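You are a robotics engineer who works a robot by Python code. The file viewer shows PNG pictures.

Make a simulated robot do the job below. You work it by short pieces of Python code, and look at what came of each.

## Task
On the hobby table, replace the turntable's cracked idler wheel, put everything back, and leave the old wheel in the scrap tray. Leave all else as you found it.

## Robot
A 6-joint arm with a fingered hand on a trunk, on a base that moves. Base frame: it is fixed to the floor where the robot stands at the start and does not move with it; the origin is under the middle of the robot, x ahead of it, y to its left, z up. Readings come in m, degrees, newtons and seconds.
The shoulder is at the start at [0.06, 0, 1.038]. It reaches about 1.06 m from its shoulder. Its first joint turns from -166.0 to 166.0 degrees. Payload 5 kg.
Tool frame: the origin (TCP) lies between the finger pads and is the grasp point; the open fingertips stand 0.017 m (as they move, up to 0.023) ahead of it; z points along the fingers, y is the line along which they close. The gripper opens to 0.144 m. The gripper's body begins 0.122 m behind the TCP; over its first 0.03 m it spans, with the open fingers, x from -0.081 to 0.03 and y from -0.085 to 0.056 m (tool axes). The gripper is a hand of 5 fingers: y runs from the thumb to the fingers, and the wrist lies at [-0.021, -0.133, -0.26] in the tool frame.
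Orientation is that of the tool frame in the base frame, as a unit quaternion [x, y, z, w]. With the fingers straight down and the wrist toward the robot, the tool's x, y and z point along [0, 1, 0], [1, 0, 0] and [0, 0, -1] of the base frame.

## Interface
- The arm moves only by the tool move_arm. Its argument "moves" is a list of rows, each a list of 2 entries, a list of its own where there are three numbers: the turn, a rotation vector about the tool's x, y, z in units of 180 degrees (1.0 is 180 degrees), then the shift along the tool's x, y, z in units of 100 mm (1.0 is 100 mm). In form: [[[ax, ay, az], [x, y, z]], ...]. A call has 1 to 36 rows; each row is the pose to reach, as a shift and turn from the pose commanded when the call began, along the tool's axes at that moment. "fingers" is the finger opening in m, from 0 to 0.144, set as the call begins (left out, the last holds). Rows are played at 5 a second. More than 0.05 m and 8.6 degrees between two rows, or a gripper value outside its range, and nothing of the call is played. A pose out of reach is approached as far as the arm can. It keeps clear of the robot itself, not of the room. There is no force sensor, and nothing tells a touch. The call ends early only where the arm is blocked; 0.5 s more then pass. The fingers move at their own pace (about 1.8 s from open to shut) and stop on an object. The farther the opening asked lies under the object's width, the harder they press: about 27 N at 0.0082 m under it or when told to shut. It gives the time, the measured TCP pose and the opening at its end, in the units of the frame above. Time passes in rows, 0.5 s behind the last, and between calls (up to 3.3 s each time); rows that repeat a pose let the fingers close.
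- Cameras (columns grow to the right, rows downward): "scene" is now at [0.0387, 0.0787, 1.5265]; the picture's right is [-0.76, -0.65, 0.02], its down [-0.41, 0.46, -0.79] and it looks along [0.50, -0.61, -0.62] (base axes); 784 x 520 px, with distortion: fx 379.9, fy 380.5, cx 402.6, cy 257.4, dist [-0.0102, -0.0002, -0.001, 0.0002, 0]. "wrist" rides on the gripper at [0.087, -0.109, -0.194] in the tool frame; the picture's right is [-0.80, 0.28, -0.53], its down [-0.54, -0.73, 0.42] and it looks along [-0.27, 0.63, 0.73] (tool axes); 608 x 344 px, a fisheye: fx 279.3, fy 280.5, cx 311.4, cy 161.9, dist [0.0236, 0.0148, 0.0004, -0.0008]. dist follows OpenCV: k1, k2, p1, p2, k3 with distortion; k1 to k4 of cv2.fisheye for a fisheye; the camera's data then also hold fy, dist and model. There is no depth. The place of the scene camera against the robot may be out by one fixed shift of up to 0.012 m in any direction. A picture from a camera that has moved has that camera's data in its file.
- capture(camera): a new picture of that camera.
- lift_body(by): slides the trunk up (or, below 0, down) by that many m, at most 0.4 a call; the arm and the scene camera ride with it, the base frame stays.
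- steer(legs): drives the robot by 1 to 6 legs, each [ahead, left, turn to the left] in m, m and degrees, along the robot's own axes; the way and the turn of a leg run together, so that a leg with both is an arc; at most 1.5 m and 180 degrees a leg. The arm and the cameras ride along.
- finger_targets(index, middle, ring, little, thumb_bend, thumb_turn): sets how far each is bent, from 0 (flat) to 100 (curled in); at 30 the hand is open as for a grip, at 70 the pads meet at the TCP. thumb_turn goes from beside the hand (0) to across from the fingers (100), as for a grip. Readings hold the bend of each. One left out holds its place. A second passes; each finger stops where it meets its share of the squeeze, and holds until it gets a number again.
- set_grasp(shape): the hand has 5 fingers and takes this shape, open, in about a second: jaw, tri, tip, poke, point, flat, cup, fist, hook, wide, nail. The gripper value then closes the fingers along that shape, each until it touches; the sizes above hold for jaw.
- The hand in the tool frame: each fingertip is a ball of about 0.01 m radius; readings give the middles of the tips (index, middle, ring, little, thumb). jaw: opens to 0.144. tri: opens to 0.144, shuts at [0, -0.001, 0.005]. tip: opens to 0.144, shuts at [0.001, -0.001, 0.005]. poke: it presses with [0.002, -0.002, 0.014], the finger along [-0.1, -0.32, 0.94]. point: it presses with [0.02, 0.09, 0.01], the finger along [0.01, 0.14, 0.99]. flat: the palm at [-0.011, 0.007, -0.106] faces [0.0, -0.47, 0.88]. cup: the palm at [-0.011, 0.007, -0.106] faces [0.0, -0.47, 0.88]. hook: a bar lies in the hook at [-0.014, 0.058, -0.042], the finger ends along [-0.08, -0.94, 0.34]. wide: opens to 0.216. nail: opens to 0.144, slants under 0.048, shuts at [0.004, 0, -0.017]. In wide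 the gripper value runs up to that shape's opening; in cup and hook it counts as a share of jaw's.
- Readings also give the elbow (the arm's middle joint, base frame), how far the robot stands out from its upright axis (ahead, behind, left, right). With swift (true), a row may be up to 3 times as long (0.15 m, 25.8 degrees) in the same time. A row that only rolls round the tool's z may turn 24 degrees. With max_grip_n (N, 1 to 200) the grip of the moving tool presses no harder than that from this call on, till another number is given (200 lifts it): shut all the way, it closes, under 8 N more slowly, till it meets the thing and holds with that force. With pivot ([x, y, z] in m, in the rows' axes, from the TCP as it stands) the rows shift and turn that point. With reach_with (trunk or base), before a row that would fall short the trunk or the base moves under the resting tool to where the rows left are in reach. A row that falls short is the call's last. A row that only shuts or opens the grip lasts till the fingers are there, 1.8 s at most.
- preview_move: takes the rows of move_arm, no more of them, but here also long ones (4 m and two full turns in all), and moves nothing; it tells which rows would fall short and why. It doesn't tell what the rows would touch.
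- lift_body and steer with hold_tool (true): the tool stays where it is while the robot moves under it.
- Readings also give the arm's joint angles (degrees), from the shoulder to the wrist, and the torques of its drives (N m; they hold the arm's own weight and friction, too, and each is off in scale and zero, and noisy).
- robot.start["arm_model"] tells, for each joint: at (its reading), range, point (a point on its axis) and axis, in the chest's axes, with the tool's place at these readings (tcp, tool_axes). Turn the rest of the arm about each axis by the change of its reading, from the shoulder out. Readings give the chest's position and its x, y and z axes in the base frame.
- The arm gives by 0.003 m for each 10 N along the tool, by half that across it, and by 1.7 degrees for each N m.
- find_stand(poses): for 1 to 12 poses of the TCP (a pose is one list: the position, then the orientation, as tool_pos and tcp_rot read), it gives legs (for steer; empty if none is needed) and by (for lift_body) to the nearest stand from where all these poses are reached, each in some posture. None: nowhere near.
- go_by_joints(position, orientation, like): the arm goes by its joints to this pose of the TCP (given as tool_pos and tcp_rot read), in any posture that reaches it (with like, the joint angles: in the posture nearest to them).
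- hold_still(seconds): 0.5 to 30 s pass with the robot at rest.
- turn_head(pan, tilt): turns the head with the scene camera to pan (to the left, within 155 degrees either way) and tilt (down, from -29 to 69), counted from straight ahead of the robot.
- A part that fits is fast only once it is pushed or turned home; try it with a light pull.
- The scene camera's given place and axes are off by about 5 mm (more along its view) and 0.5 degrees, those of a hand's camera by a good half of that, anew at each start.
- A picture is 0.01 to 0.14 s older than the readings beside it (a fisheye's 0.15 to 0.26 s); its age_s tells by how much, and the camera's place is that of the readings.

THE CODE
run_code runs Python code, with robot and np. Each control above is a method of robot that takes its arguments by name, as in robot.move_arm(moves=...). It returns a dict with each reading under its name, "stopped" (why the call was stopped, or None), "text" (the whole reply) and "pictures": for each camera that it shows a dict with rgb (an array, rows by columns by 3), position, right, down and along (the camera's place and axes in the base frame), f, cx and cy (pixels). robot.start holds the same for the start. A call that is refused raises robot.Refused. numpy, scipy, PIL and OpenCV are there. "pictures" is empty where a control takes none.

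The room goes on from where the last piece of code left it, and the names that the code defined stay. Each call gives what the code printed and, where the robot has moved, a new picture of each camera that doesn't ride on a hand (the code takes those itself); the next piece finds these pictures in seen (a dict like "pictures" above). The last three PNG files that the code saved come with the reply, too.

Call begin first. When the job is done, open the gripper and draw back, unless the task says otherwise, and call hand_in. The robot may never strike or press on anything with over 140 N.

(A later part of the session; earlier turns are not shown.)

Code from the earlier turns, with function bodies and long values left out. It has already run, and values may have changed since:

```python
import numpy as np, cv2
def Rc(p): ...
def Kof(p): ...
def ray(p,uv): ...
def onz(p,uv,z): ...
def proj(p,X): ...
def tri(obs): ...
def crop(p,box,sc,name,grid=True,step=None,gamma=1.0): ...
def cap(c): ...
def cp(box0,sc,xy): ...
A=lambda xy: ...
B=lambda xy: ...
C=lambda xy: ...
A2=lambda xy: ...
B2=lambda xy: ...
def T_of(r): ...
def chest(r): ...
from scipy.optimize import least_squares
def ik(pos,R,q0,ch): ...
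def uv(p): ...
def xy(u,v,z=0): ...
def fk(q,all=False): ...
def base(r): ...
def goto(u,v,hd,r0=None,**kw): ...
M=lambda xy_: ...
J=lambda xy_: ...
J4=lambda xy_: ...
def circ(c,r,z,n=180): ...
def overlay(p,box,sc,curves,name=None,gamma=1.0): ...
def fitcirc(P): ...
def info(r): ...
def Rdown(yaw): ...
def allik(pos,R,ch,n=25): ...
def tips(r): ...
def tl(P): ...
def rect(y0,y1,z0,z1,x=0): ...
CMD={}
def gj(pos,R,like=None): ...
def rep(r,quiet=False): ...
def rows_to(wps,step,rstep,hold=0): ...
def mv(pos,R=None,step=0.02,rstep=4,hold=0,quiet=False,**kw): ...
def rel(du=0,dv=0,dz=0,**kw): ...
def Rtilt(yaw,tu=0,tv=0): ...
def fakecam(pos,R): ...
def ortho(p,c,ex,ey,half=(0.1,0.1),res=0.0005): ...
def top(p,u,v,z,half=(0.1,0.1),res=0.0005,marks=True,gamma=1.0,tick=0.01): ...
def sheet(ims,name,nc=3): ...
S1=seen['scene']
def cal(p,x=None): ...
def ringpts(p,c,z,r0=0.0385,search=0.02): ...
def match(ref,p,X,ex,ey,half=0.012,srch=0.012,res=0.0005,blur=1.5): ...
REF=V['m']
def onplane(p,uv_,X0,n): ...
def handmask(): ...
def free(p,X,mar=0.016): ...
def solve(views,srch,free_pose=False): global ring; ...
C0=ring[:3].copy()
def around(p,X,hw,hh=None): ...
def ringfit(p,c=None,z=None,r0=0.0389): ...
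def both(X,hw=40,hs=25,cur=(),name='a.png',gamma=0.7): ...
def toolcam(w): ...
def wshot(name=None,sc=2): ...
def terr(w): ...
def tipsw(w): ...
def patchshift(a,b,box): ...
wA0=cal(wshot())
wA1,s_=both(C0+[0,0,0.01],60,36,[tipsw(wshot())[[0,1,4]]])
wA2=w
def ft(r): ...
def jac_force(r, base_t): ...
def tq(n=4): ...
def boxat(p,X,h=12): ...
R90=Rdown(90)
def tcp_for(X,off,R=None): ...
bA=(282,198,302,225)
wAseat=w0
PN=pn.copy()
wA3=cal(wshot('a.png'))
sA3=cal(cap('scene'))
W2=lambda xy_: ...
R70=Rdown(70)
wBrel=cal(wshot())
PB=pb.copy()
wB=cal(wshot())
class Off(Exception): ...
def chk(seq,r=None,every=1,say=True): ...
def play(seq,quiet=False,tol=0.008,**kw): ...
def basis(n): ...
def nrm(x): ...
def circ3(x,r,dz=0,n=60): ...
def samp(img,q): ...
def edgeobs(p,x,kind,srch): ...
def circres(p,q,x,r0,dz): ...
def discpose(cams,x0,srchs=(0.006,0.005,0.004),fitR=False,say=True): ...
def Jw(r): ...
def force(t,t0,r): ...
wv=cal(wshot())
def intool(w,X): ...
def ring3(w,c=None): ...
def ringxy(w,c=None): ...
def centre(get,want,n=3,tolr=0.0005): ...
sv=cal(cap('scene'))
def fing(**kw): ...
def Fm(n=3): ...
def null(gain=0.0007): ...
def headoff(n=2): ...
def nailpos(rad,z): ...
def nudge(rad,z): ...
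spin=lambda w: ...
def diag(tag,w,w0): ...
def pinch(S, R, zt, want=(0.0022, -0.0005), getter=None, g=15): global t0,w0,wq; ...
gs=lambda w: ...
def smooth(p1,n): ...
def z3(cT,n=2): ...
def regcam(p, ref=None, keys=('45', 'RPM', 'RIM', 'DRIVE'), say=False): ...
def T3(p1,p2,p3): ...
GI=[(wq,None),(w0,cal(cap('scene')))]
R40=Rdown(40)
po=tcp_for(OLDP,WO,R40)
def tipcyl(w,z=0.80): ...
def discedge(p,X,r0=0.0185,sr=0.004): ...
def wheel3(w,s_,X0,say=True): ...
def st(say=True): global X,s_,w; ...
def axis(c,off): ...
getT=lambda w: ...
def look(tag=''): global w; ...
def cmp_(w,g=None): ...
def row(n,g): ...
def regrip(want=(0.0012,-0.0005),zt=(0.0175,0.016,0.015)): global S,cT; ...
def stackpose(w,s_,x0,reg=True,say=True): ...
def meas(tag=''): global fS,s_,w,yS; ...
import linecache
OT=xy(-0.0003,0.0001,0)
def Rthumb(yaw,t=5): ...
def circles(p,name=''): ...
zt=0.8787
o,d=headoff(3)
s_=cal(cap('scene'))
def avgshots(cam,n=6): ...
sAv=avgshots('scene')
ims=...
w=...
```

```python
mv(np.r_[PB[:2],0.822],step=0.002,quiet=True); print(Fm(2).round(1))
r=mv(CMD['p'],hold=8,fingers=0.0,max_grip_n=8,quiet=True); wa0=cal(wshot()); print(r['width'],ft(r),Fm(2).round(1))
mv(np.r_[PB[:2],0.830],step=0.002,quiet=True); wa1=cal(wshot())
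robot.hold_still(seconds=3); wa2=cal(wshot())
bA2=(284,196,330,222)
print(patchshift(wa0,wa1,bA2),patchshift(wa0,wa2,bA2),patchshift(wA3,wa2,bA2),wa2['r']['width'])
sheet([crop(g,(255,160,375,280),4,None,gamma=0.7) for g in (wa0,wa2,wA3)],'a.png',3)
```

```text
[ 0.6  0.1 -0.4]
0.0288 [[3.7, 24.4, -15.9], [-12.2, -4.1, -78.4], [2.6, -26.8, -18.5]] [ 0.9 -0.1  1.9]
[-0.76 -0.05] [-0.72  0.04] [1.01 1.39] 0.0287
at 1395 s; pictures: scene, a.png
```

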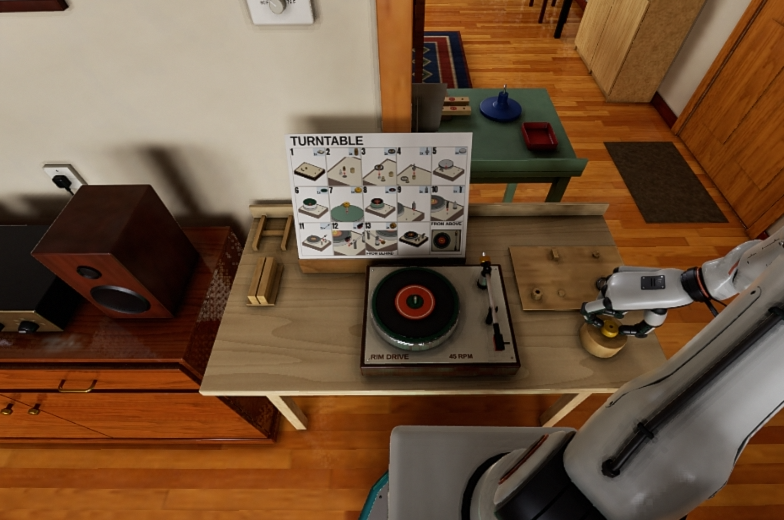

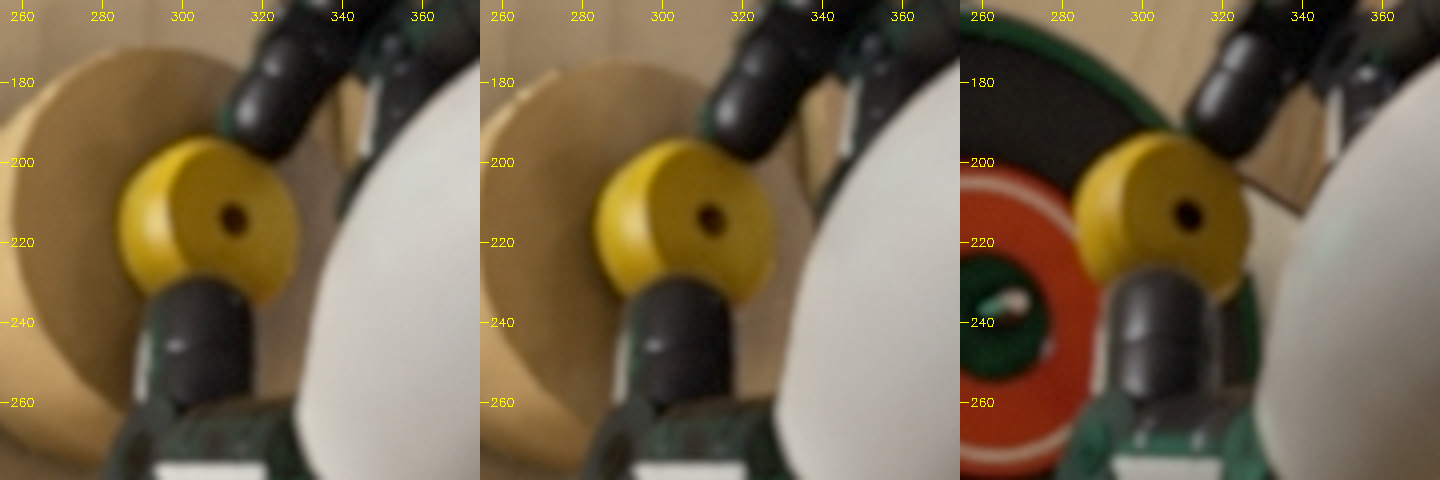

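```python
mv(np.r_[PB[:2],0.97],step=0.012,quiet=True)
mv(np.r_[PN[:2],0.97],R70,quiet=True)
mv(np.r_[PN[:2],0.93],R90,step=0.01,quiet=True)
mv(np.r_[PN[:2],0.906],step=0.006,hold=2,quiet=True)
def darkspot(p,X,rad=0.007):
    # centre of the dark bore on the yellow top
    im=ortho(p,np.array(X),np.array([1.,0,0]),np.array([0,1.,0]),(0.012,0.012),0.0002).astype(float)[...,0]
    n=im.shape[0]; yy,xx=np.mgrid[:n,:n]; c=np.array([(n-1)/2]*2); 
    g=cv2.GaussianBlur(im,(0,0),8); g[np.hypot(xx-c[0],yy-c[1])*0.0002>rad]=255; iy,ix=np.unravel_index(g.argmin(),g.shape); c2=np.array([ix,iy],float)
    for i in range(4):
        rr=np.hypot(xx-c2[0],yy-c2[1])*0.0002; bg=np.median(im[(rr>0.006)&(rr<0.008)]); ww=np.clip(bg*0.85-im,0,None)*(rr<0.006); c2=np.array([(ww*xx).sum(),(ww*yy).sum()])/ww.sum()
    return proj(p,np.array(X)+np.r_[(c2-c)*0.0002,0])
def bore(w,s_,X):
    w=regcam(w); s_=regcam(s_)
    for i in range(2): X,er=tri([(w,darkspot(w,X)),(s_,darkspot(s_,X))])
    print('bore',((uv(X)-uv(C0))*1000).round(1),np.round(er,1).tolist(),'in tool',(intool(w,X)*1000).round(1)); return X
w,s_=both(np.r_[C0[:2],0.915],50,25)
XB=bore(w,s_,np.r_[C0[:2],0.922]); print(patchshift(wa2,w,bA2))
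bore(wA3,sA3,np.r_[C0[:2],0.986])
```

```text
bore [ 0.4 -0.7 40.2] [[0.2, 0.0], [0.0, 0.0]] in tool [  3.   -0.4 -15.3]
[ 0.09 -0.46]
bore [  0.6  -1.  101.8] [[-0.4, 0.0], [-0.1, -0.1]] in tool [  5.4  -1.3 -14. ]
at 1406 s; pictures: scene, a.png
```

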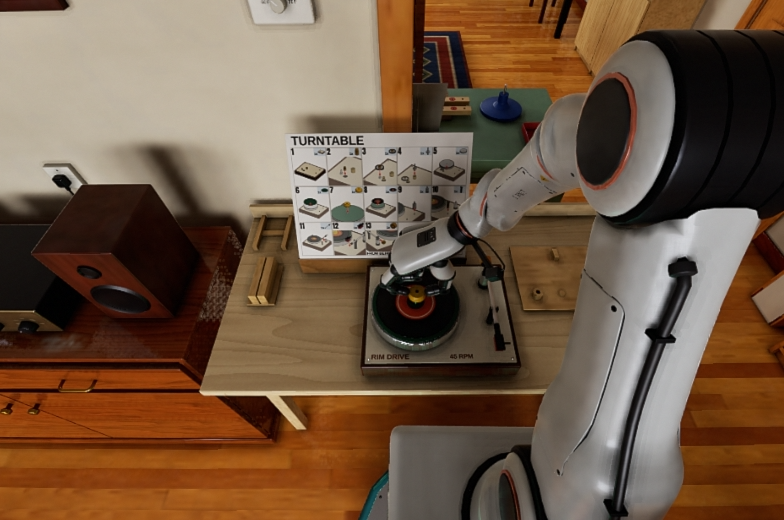

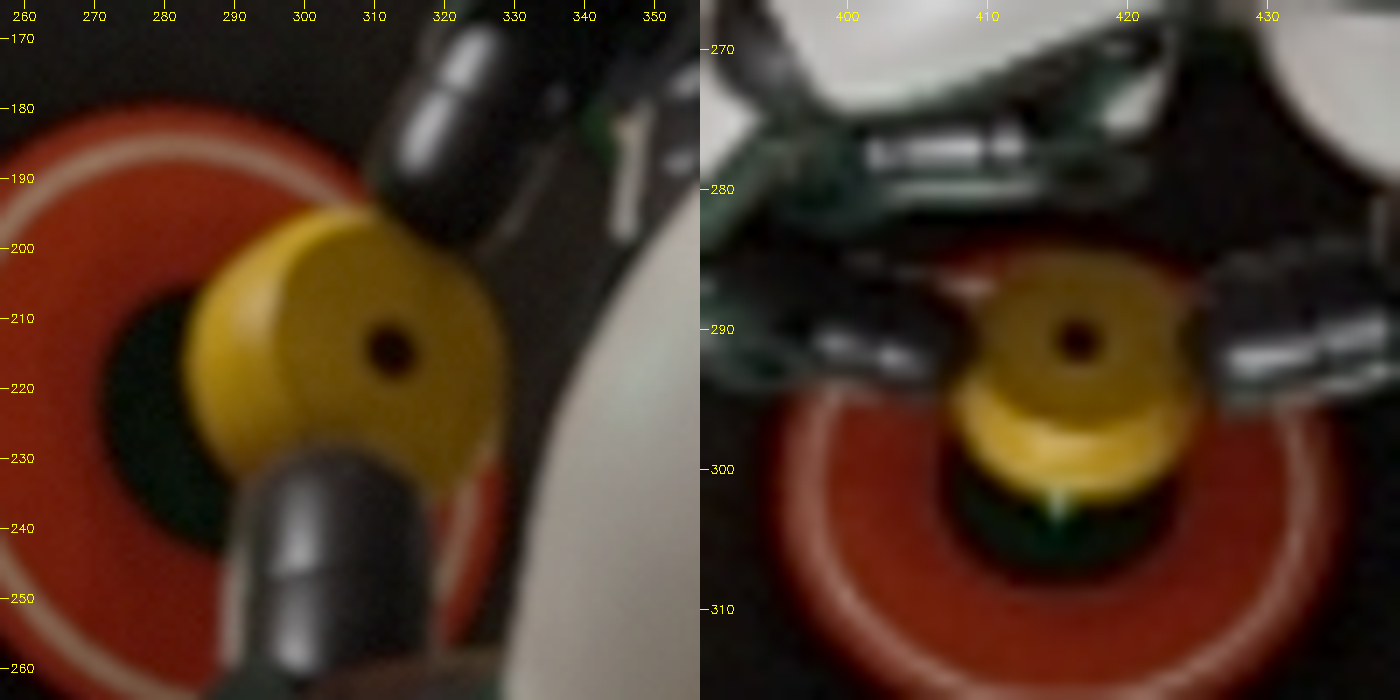

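```python
TB=np.array([-0.5,0.4])
rel(-0.0009,0.001,-0.005,step=0.002,quiet=True); t0=tq(3)
def ast():
    global w,s_,XB
    w=cal(wshot()); s_=cal(cap('scene')); XB=bore(w,s_,w['tool'][0]+w['tool'][1].apply([0.003,-0.0004,-0.0155])); F=Fm(2)
    print('    cmd',uv(CMD['p']).round(4),'F',F.round(1),patchshift(wa2,w,bA2)); return ((uv(XB)-uv(C0))*1000)[:2]-TB,F
d,F=ast()
for k in range(5):
    c=np.clip(-0.5*d,-0.6,0.6)*0.001 if np.linalg.norm(d)>0.5 else np.zeros(2)
    rel(c[0],c[1],-0.002,step=0.002,quiet=True); d,F=ast()
    if F[2]>1.8: break
w,s_=both(np.r_[C0[:2],0.90],50,25)
```

```text
bore [-1.2  0.1 34.8] [[0.3, 0.0], [0.0, 0.1]] in tool [  3.6  -2.3 -15.8]
    cmd [ 0.6337 -0.1041  0.901 ] F [-0.1 -0.4  0.1] [ 0.16 -0.47]
bore [-0.1  0.5 32.3] [[0.4, 0.0], [0.0, 0.2]] in tool [  3.3  -1.5 -15.6]
    cmd [ 0.6341 -0.104   0.899 ] F [ 0.1  0.1 -0.6] [ 0.23 -0.64]
bore [-0.8  0.2 31. ] [[0.3, 0.0], [0.0, 0.1]] in tool [  3.3  -1.7 -16. ]
    cmd [ 0.6341 -0.104   0.897 ] F [ 0.  -0.4  0. ] [ 0.26 -0.48]
bore [ 0.4 -0.1 29.4] [[0.5, 0.0], [0.0, 0.2]] in tool [  3.1  -1.8 -15.5]
    cmd [ 0.6341 -0.104   0.895 ] F [0.4 0.8 0.4] [ 0.4  -0.46]
bore [ 0.1  0.4 26.7] [[0.1, 0.0], [-0.0, 0.0]] in tool [  2.   -0.8 -14.1]
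    cmd [ 0.6336 -0.1037  0.893 ] F [ 0.5 -0.   0. ] [ 0.07 -0.09]
bore [-0.2  0.3 24.4] [[-0.1, 0.0], [-0.0, -0.1]] in tool [  3.2  -2.3 -13.7]
    cmd [ 0.6333 -0.1037  0.891 ] F [ 2.2 -0.1 -0.1] [-0.15 -0.03]
at 1421 s; pictures: scene, a.png
```

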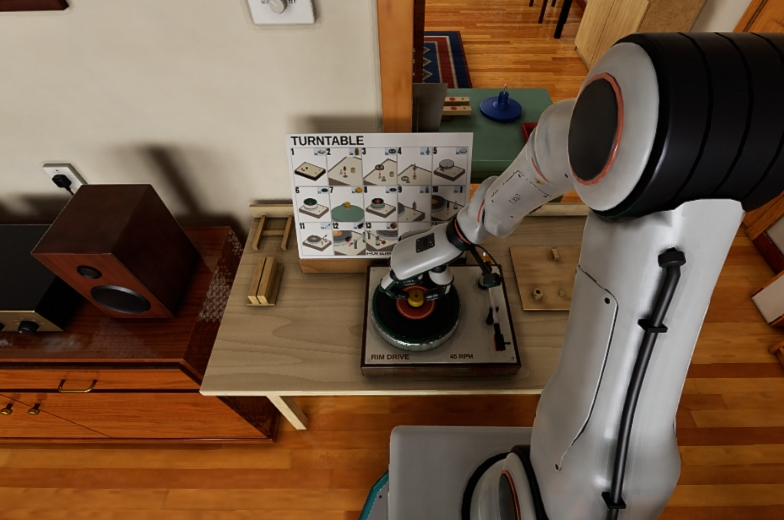

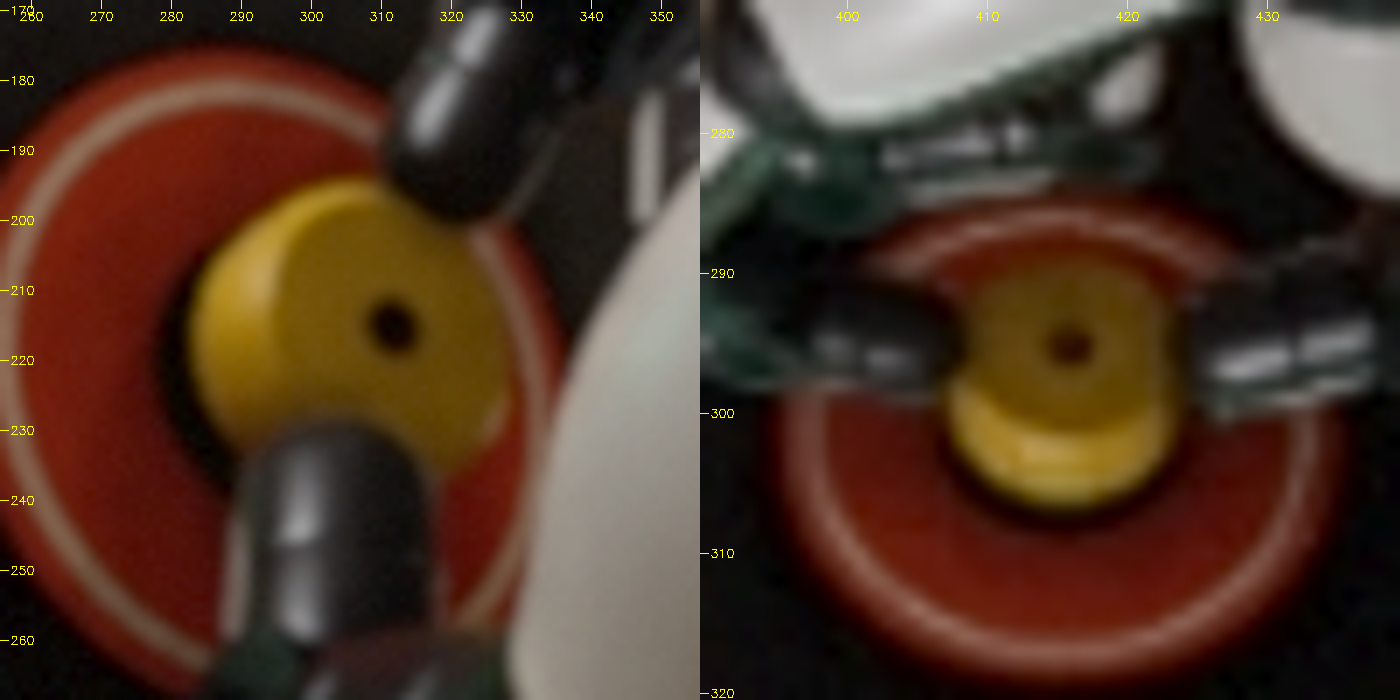

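```python
rel(0.0005,0.0004,-0.002,step=0.002,quiet=True); d,F=ast()
for k in range(8):
    Fu=uv(F)[:2]; c=np.clip((Fu-np.array([0.3,-0.7]))*0.3,-0.4,0.4)*0.001
    rel(c[0],c[1],-0.002 if CMD['p'][2]>0.8825 else -0.001,step=0.002,quiet=True); d,F=ast()
    if F[2]>2.0: break
w,s_=both(np.r_[C0[:2],0.89],50,25)
```

```text
bore [-0.9  0.4 23.5] [[0.1, 0.0], [0.0, 0.1]] in tool [  3.4  -1.2 -14.8]
    cmd [ 0.6338 -0.1033  0.889 ] F [ 1.  -0.4  0. ] [-0.08  0.11]
bore [-0.4  0.5 20.9] [[-0.1, -0.0], [-0.0, -0.0]] in tool [  2.3  -2.  -15.6]
    cmd [ 0.634  -0.1031  0.887 ] F [ 0.3  0.1 -0.4] [ 0.7  -0.46]
bore [-0.8  0.7 19.4] [[0.3, 0.0], [0.0, 0.1]] in tool [  3.9  -1.5 -15.8]
    cmd [ 0.634  -0.1029  0.885 ] F [ 0.9 -0.7 -0.7] [ 0.54 -0.17]
bore [-0.9  0.8 18.3] [[0.0, -0.0], [-0.0, 0.0]] in tool [  4.1  -1.9 -16.8]
    cmd [ 0.6342 -0.1028  0.883 ] F [-0.5 -1.3 -0.4] [ 1.64 -1.27]
bore [ 0.6  0.9 16.3] [[1.7, 0.2], [0.1, 0.6]] in tool [  2.3  -2.1 -17.5]
    cmd [ 0.6341 -0.103   0.881 ] F [ 0.5 -1.6 -0.2] [ 1.59 -1.64]
bore [ 2.2 -0.4 13.5] [[2.1, 0.2], [0.1, 0.8]] in tool [  0.8  -1.9 -14.4]
    cmd [ 0.6343 -0.1032  0.88  ] F [ 0.3  0.3 -0.4] [ 1.63 -1.82]
code143:11: RuntimeWarning: invalid value encountered in divide
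  rr=np.hypot(xx-c2[0],yy-c2[1])*0.0002; bg=np.median(im[(rr>0.006)&(rr<0.008)]); ww=np.clip(bg*0.85-im,0,None)*(rr<0.006); c2=np.array([(ww*xx).sum(),(ww*yy).sum()])/ww.sum()
numpy/_core/fromnumeric.py:3860: RuntimeWarning: Mean of empty slice.
  return _methods._mean(a, axis=axis, dtype=dtype,
numpy/_core/_methods.py:144: RuntimeWarning: invalid value encountered in scalar divide
  ret = ret.dtype.type(ret / rcount)
bore [nan nan nan] [[nan, nan], [nan, nan]] in tool [nan nan nan]
    cmd [ 0.6343 -0.1029  0.879 ] F [ 1.3 -0.6  0.8] [ 1.99 -2.84]
bore [ 7.2  0.1 12.1] [[1.5, 0.2], [0.1, 0.6]] in tool [ -4.6  -1.9 -14. ]
    cmd [ 0.6346 -0.1027  0.878 ] F [-0.2 -1.6  1.4] [ 3.09 -3.62]
bore [nan nan nan] [[nan, nan], [nan, nan]] in tool [nan nan nan]
    cmd [ 0.6346 -0.103   0.877 ] F [ 0.6 -0.3  3.1] [ 2.59 -3.58]
at 1439 s; pictures: scene, a.png
```

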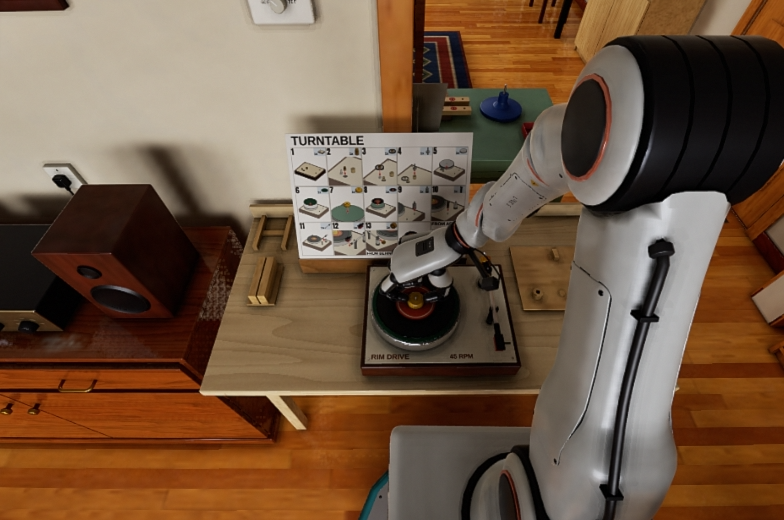

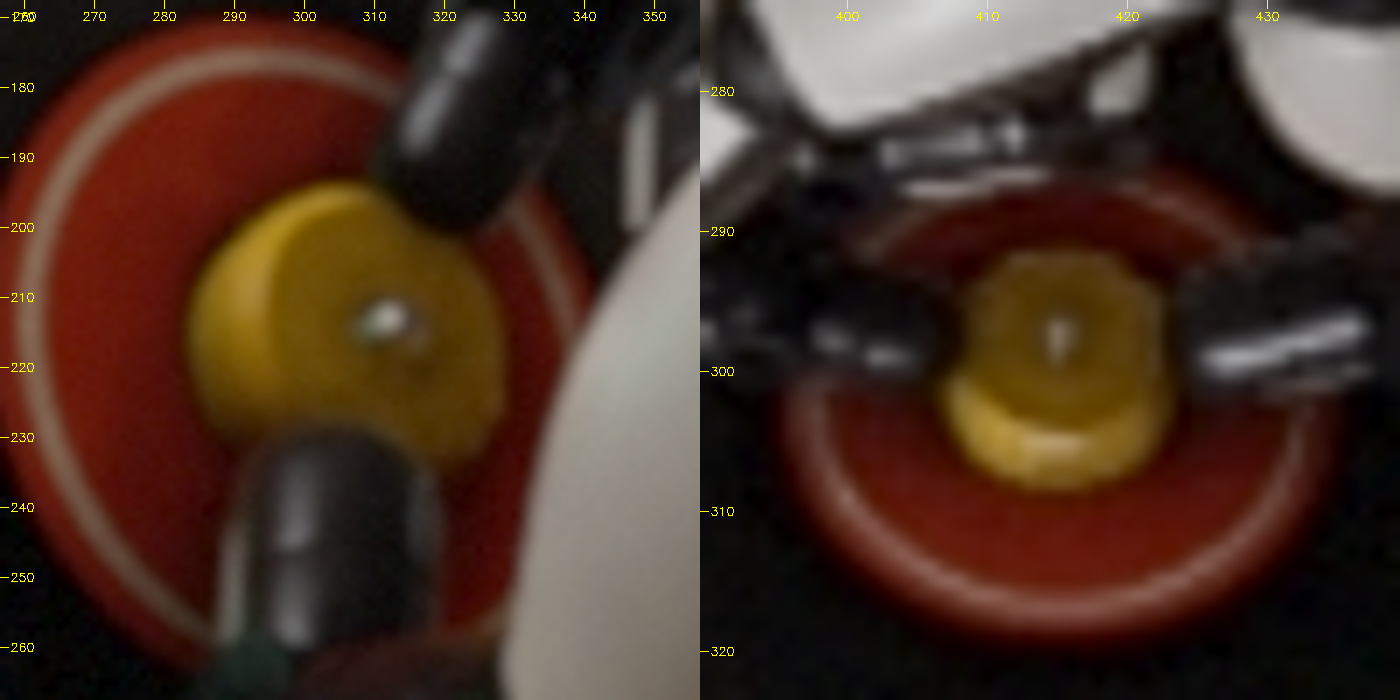

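```python
rel(0,0,0.001,step=0.001,quiet=True)
r=mv(CMD['p'],hold=6,fingers=0.047,quiet=True); wAr=cal(wshot())
mv(np.r_[CMD['p'][:2],0.915],step=0.005,quiet=True)
for n in ['wA0','wA1','wA2','wAseat']: print(n,uv(globals()[n]['tool'][0]).round(4) if 'tool' in globals()[n] else None, globals()[n]['r']['shape'])
mv(xy(0.63,-0.15,0.985),R90,hold=1,quiet=True); robot.hold_still(seconds=1.0)
o,d=headoff(3); print('offset',uv(o-OT)*1000,'deck',uv(d)*1000)
w=cal(wshot()); sAv=avgshots('scene'); yS,fS=stackpose(w,sAv,C0)
ims=[top(regcam(p_),uv(C0)[0],uv(C0)[1],C0[2],(0.035,0.035),0.00014,gamma=0.7,tick=0.001) for p_ in (cal(S1),cal(REF),sAv,wA0,wAr,w)]
sheet(ims,'a.png',3)
```

```text
wA0 [ 0.6316 -0.106   0.8996] tri
wA1 [ 0.632  -0.1046  0.8989] tri
wA2 [ 0.6308 -0.1069  0.9332] tri
wAseat [ 0.6361 -0.1045  0.8754] nail
offset [-0.6804  1.0751  0.    ] deck [ 0.5763 -0.425   0.    ]
centre [-1.4  0.1 -0.9] lean [-0.83 -0.48] ecc [1.  0.9] foot [-0.9  0.4 -0.9] [(90, 76), (90, 65)] 0.26
at 1447 s; pictures: scene, a.png
```

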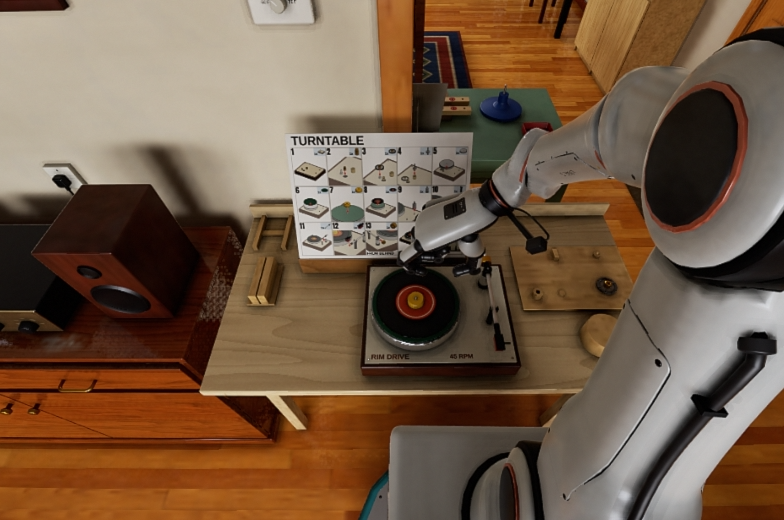

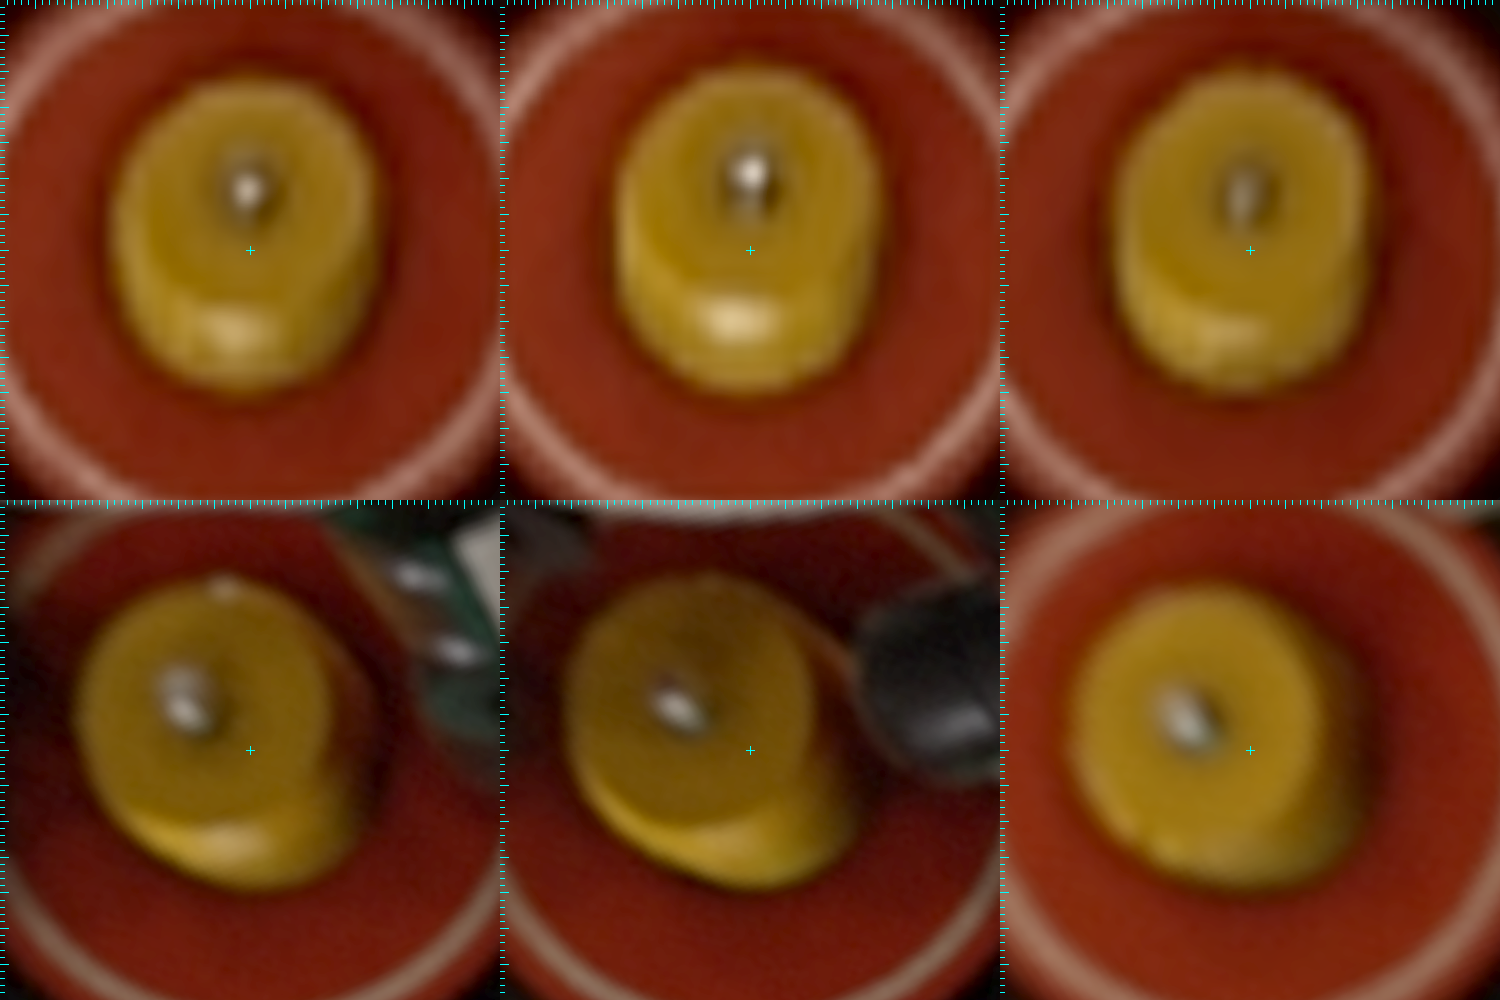

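```python
mv(wA2['cmd'][0],wA2['cmd'][1],hold=1,quiet=True); robot.hold_still(seconds=1.0)
wN2=cal(wshot())
from scipy.spatial import ConvexHull
def adfit(p,name):
    c=ring3(p); c=np.r_[ringxy(p)[:2],C0[2]]
    rgb=cv2.GaussianBlur(p['rgb'].astype(np.float32),(0,0),0.5); G_=rgb[...,1]
    def hull(x):
        P=np.vstack([proj(p,circ(np.r_[x[:2],0],x[3],x[2],61)),proj(p,circ(np.r_[x[:2],0],x[4],C0[2],61))]); return ConvexHull(P)
    x=np.r_[c[:2],0.894,0.017,0.0185]; cc=proj(p,np.r_[c[:2],0.888]); Rp_=p['f']/np.linalg.norm(p['position']-c)*0.019
    pts=[]
    for a in np.linspace(0,2*np.pi,120,endpoint=False):
        t=np.linspace(0.65*Rp_,1.55*Rp_,70); q=cc+t[:,None]*np.array([np.cos(a),np.sin(a)]); g=samp(G_,q); r_=samp(rgb[...,0],q)
        dd=-np.gradient(g); ok=(g/np.maximum(r_,1))
        if ok[-1]>0.42 or r_[-1]<30: continue
        j=np.where(ok>0.5)[0]
        if len(j)==0: continue
        j=j.max(); lo=max(j-8,0); hi=min(j+9,70); i=lo+dd[lo:hi].argmax()
        if g[max(i-8,0)]-g[min(i+8,69)]<15: continue
        ww=np.clip(dd-0.5*dd[i],0,None); ww[np.abs(np.arange(70)-i)>8]=0; pts.append(ww@q/ww.sum())
    pts=np.array(pts)
    def res(y):
        E=hull(np.r_[y,0.0172,0.0187]).equations; return (pts@E[:,:2].T+E[:,2]).max(1)
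    s=least_squares(res,x[:3],loss='soft_l1',f_scale=0.2,x_scale=0.001,diff_step=1e-5)
    print(name,'adapter-record xy',(uv(s.x[:2]-c[:2])*1000).round(2),'top over record mm',round((s.x[2]-C0[2])*1000,2),len(pts),round(float(np.median(np.abs(s.fun))),2))
for n,p_ in (('wA0',wA0),('wA1',wA1),('wA2',wA2),('REF',cal(REF)),('S1',cal(S1)),('NOW wN2',wN2),('NOW wAr',wAr),('NOW park',w),('NOW head',sAv)):
    try: adfit(p_,n)
    except Exception as ex: print(n,'fail',ex)
sheet([crop(g,around(g,np.r_[ringxy(g)[:2],0.888],30),12,None,gamma=0.7) for g in (wA2,wN2)],'a.png',2)
```

```text
wA0 adapter-record xy [-0.58 -0.05] top over record mm 12.03 52 0.47
wA1 adapter-record xy [-0.33 -1.01] top over record mm 230.62 33 0.14
wA2 adapter-record xy [-0.06  0.36] top over record mm 22.14 77 0.46
REF adapter-record xy [-0.57  0.25] top over record mm 11.95 91 0.15
S1 adapter-record xy [0.17 0.5 ] top over record mm 10.71 103 0.18
NOW wN2 adapter-record xy [0.36 2.89] top over record mm 5.3 67 1.37
NOW wAr adapter-record xy [ 0.06 -0.09] top over record mm 12.89 49 0.45
NOW park adapter-record xy [1.47 3.72] top over record mm 9.05 86 1.27
NOW head adapter-record xy [ 0.89 -0.18] top over record mm 11.07 104 0.2
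at 1449 s; pictures: scene, a.png
```

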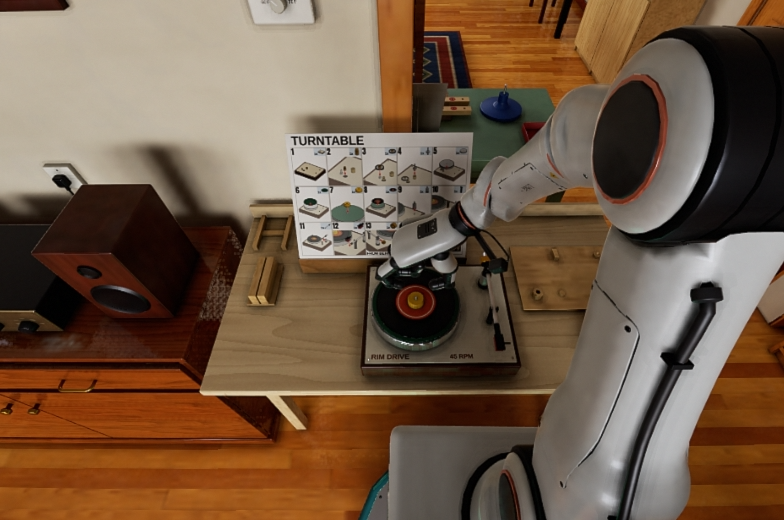

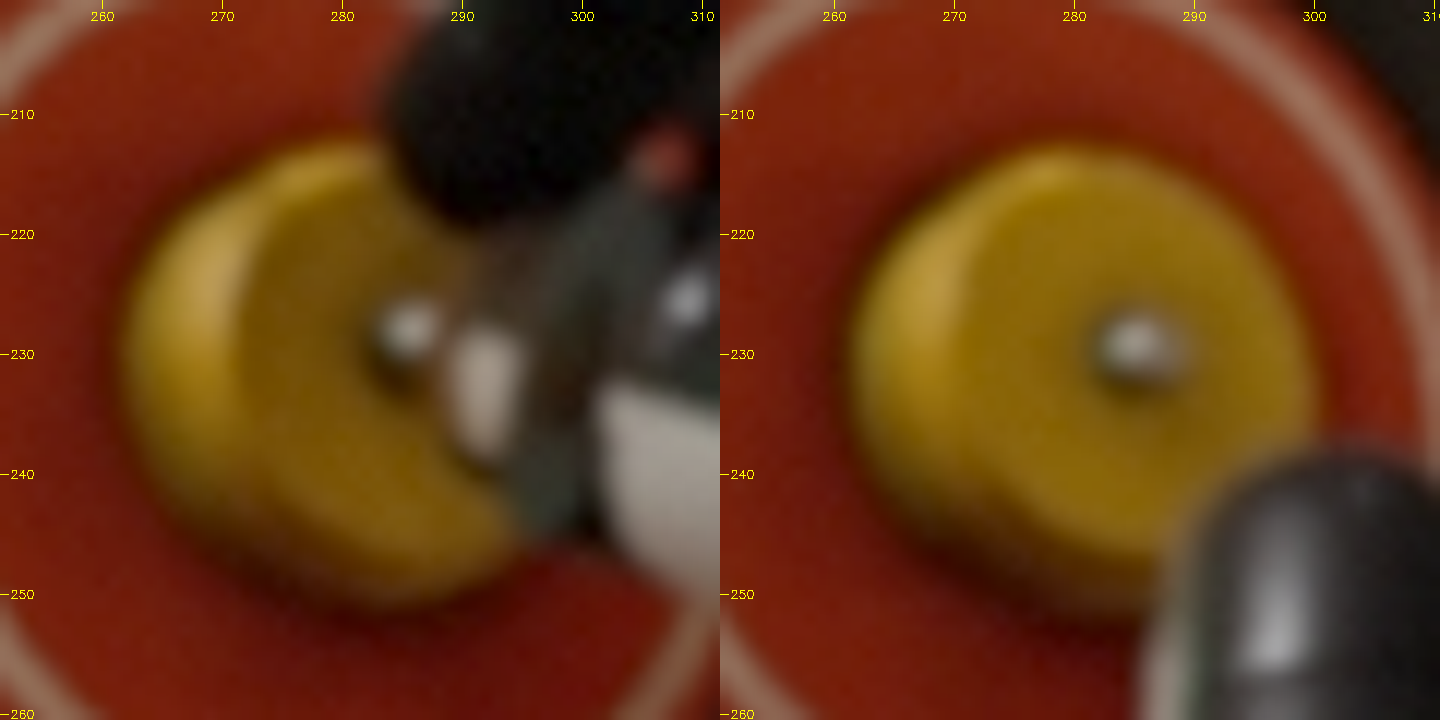

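```python
tb=np.mean([g[0]['r']['joint torques'] for g in GI[4:6]],0)
print('old idler pull forces',[(round(g[0]['tool'][0][2],4),force(g[0]['r']['joint torques'],tb,g[0]['r']).round(1)[2]) for g in GI])
mv(np.r_[CMD['p'][:2],0.95],quiet=True)
robot.set_grasp(shape='tip')
pP=tcp_for(C0+xy(-0.0007,0.0006,0),[0.001,-0.0007,0],R90)
mv(np.r_[pP[:2],0.935],R90,fingers=0.008,hold=5,quiet=True)
mv(np.r_[pP[:2],0.916],step=0.004,hold=1,quiet=True); t0=tq(3)
for z in np.arange(0.913,0.903,-0.001):
    mv(np.r_[pP[:2],z],step=0.002,quiet=True); F=Fm(2); w=cal(wshot()); print(round(z,4),F.round(1),uv(w['tool'][0]).round(4),ft(w['r'])[0],ft(w['r'])[2])
    if F[2]>9 or np.linalg.norm(F[:2])>4: break
w,s_=both(np.r_[C0[:2],0.89],50,25)
mv(np.r_[pP[:2],0.92],step=0.003,quiet=True); mv(np.r_[pP[:2],0.97],step=0.012,quiet=True)
```

```text
old idler pull forces [(np.float64(0.8581), np.float64(1.3)), (np.float64(0.8583), np.float64(0.7)), (np.float64(0.8614), np.float64(0.5)), (np.float64(0.8646), np.float64(0.7)), (np.float64(0.8718), np.float64(0.2)), (np.float64(0.8781), np.float64(-0.2)), (np.float64(0.8865), np.float64(1.1)), (np.float64(0.8951), np.float64(1.4))]
0.913 [-0.   0.1 -0.2] [ 0.6302 -0.1022  0.9128] [1.9, 12.8, 6.0] [-0.3, -15.2, 3.2]
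0.912 [-0.   0.2 -0.4] [ 0.6319 -0.1037  0.9129] [1.9, 12.8, 6.0] [-0.3, -15.2, 3.2]
0.911 [ 0.1  0.6 -0.8] [ 0.6308 -0.1039  0.9113] [1.9, 12.8, 6.0] [-0.3, -15.2, 3.2]
0.91 [ 0.2  0.7 -0.2] [ 0.6327 -0.1033  0.9121] [1.0, 13.6, 5.3] [-0.3, -15.2, 3.2]
0.909 [0.1 0.  0.8] [ 0.6309 -0.1035  0.9102] [1.0, 13.6, 5.3] [0.1, -16.6, 4.2]
0.908 [0.4 1.5 3.2] [ 0.6311 -0.1033  0.91  ] [1.2, 12.5, 5.7] [0.1, -14.4, 4.0]
0.907 [0.3 0.9 5.5] [ 0.6313 -0.1035  0.9101] [0.7, 12.9, 6.4] [-0.7, -14.2, 3.9]
0.906 [-0.4  1.   7.9] [ 0.6306 -0.1018  0.9085] [0.7, 12.9, 6.4] [-0.3, -15.2, 4.4]
0.905 [-0.6  0.6 10.5] [ 0.6307 -0.1017  0.9084] [0.7, 12.9, 6.4] [-0.3, -15.2, 4.4]
at 1478 s; pictures: scene, a.png
```

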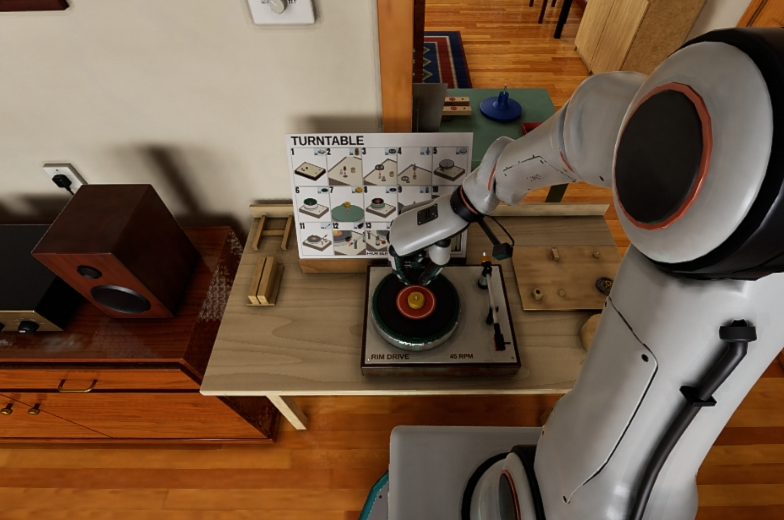

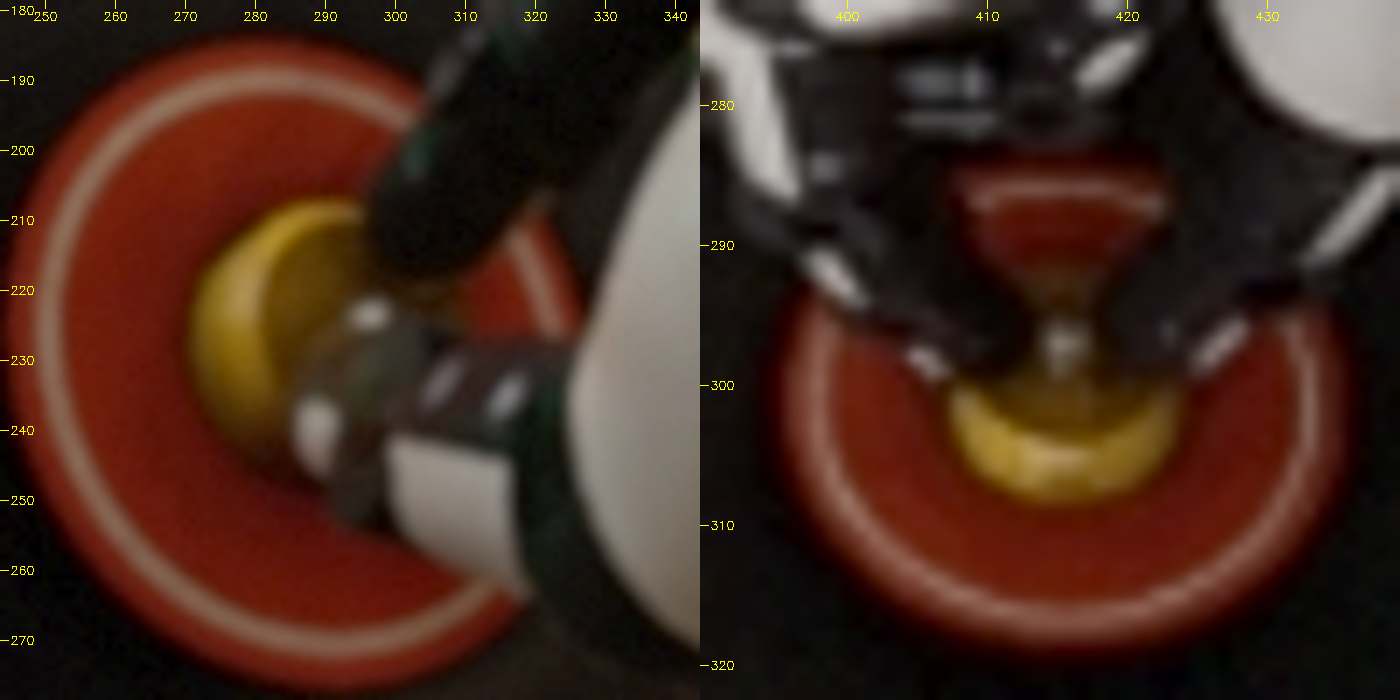

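```python
mv(xy(0.62,-0.17,0.985),R70,quiet=True)
robot.set_grasp(shape='tri')
mv(xy(0.66,-0.45,0.985),R40,fingers=0.062,hold=2,quiet=True); robot.hold_still(seconds=1.0)
o,d=headoff(3); print('record offset',uv(o-OT)*1000,'deck',uv(d)*1000)
sAv=avgshots('scene'); adfit(sAv,'now'); circles(sAv,'now'); circles(cal(REF),'REF'); circles(cal(S1),'S1')
ims=[top(regcam(p_),0.63,-0.15,0.87,(0.19,0.15),0.0005,gamma=0.7,tick=0.01) for p_ in (cal(REF),sAv)]
sheet(ims,'a.png',2)
```

```text
record offset [-0.4681  0.3318  0.    ] deck [ 0.5786 -0.3585  0.    ]
now adapter-record xy [ 0.59 -0.16] top over record mm 11.38 103 0.16
now ring [-0.73  0.46] 39.02 mat [-2.01  0.26] 97.05 90 72
REF ring [0.01 0.14] 38.91 mat [-1.21 -0.37] 96.36 90 69
S1 ring [-0.18  0.31] 38.97 mat [-1.89 -0.4 ] 96.96 90 69
at 1485 s; pictures: scene, a.png
```

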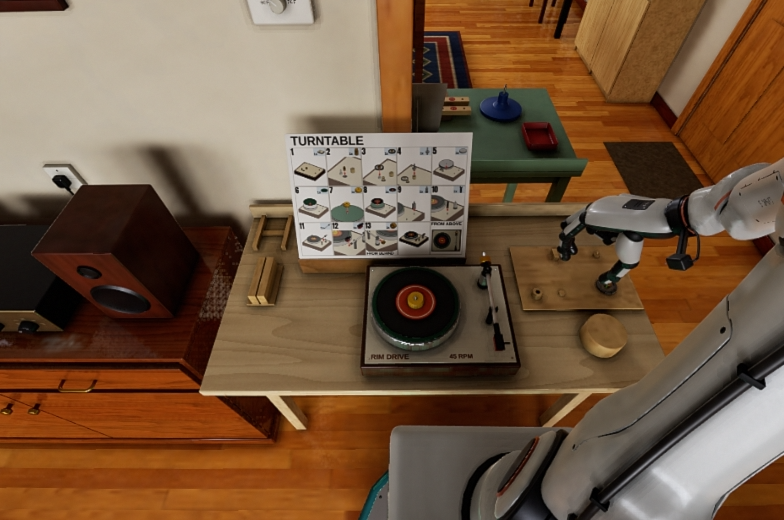

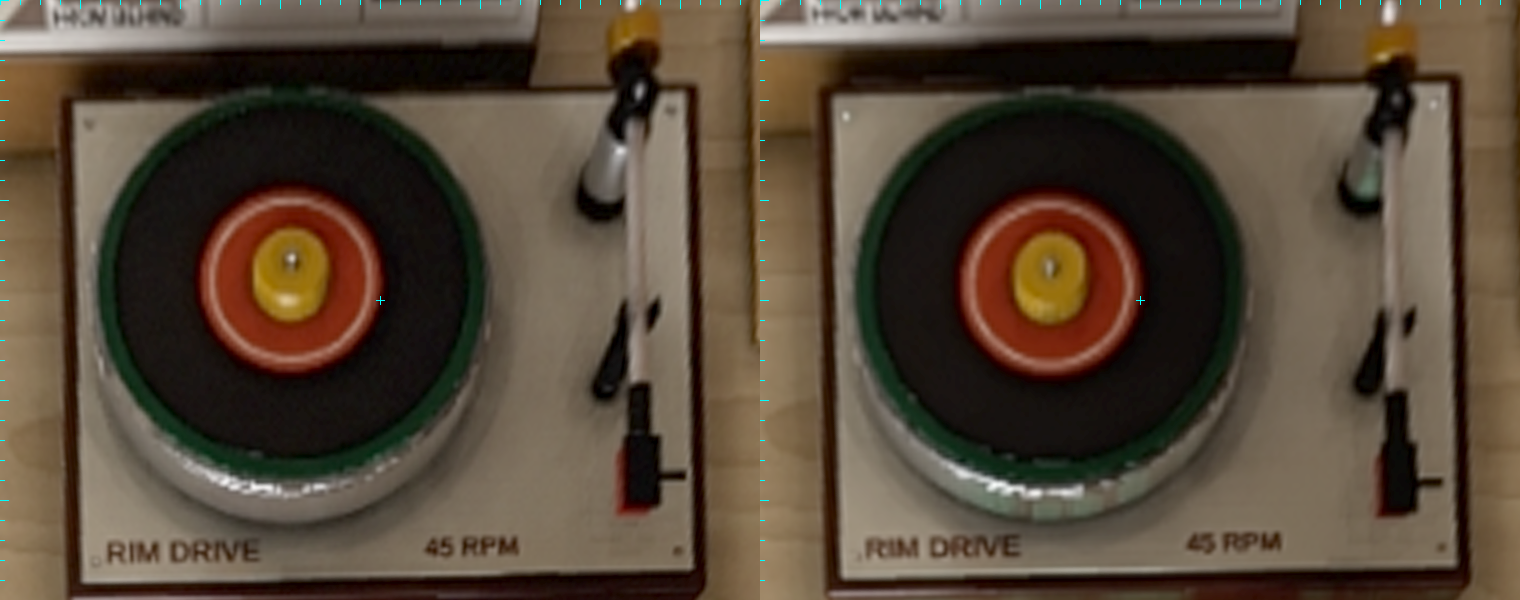

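```python
robot.set_grasp(shape='nail')
mv(xy(0.735,-0.595,0.93),R40,fingers=0.028,hold=3,quiet=True)
mv(xy(0.735,-0.595,0.85),R40,step=0.012,hold=2); robot.hold_still(seconds=0.5)
w,s_=both(xy(0.735,-0.595,0.80),60,30)
crop(w,(0,0,608,344),2,'b.png')
XO=xy(0.735,-0.595,0.797)
try:
    for i in range(2):
        a=discedge(w,XO); b=discedge(s_,XO); print(uv(a[0]),a[1],len(a[2]),uv(b[0]),b[1],len(b[2]))
except Exception as ex: print(ex)
print(ft(w['r']),uv(po))
```

```text
t 1490.9 uv [ 0.7338 -0.5959  0.8497] err mm [-1.2 -0.9 -0.3] deg [ 0.    0.   -0.16] w 0.03 stop None q [46.9, 48.3, 0.0, 85.3, 29.9, 64.1, -135.3]
[ 0.7331 -0.5947  0.797 ] 0.01790156323696769 47 [ 0.7336 -0.5939  0.797 ] 0.018365610034563815 20
[ 0.7331 -0.5947  0.797 ] 0.01790156323696769 47 [ 0.7336 -0.5939  0.797 ] 0.018365610034563815 20
[[4.1, 24.8, -15.9], [-12.1, -5.0, -67.7], [2.6, -25.1, -18.2]] [ 0.7339 -0.596   0.802 ]
at 1491 s; pictures: scene, a.png, b.png
```

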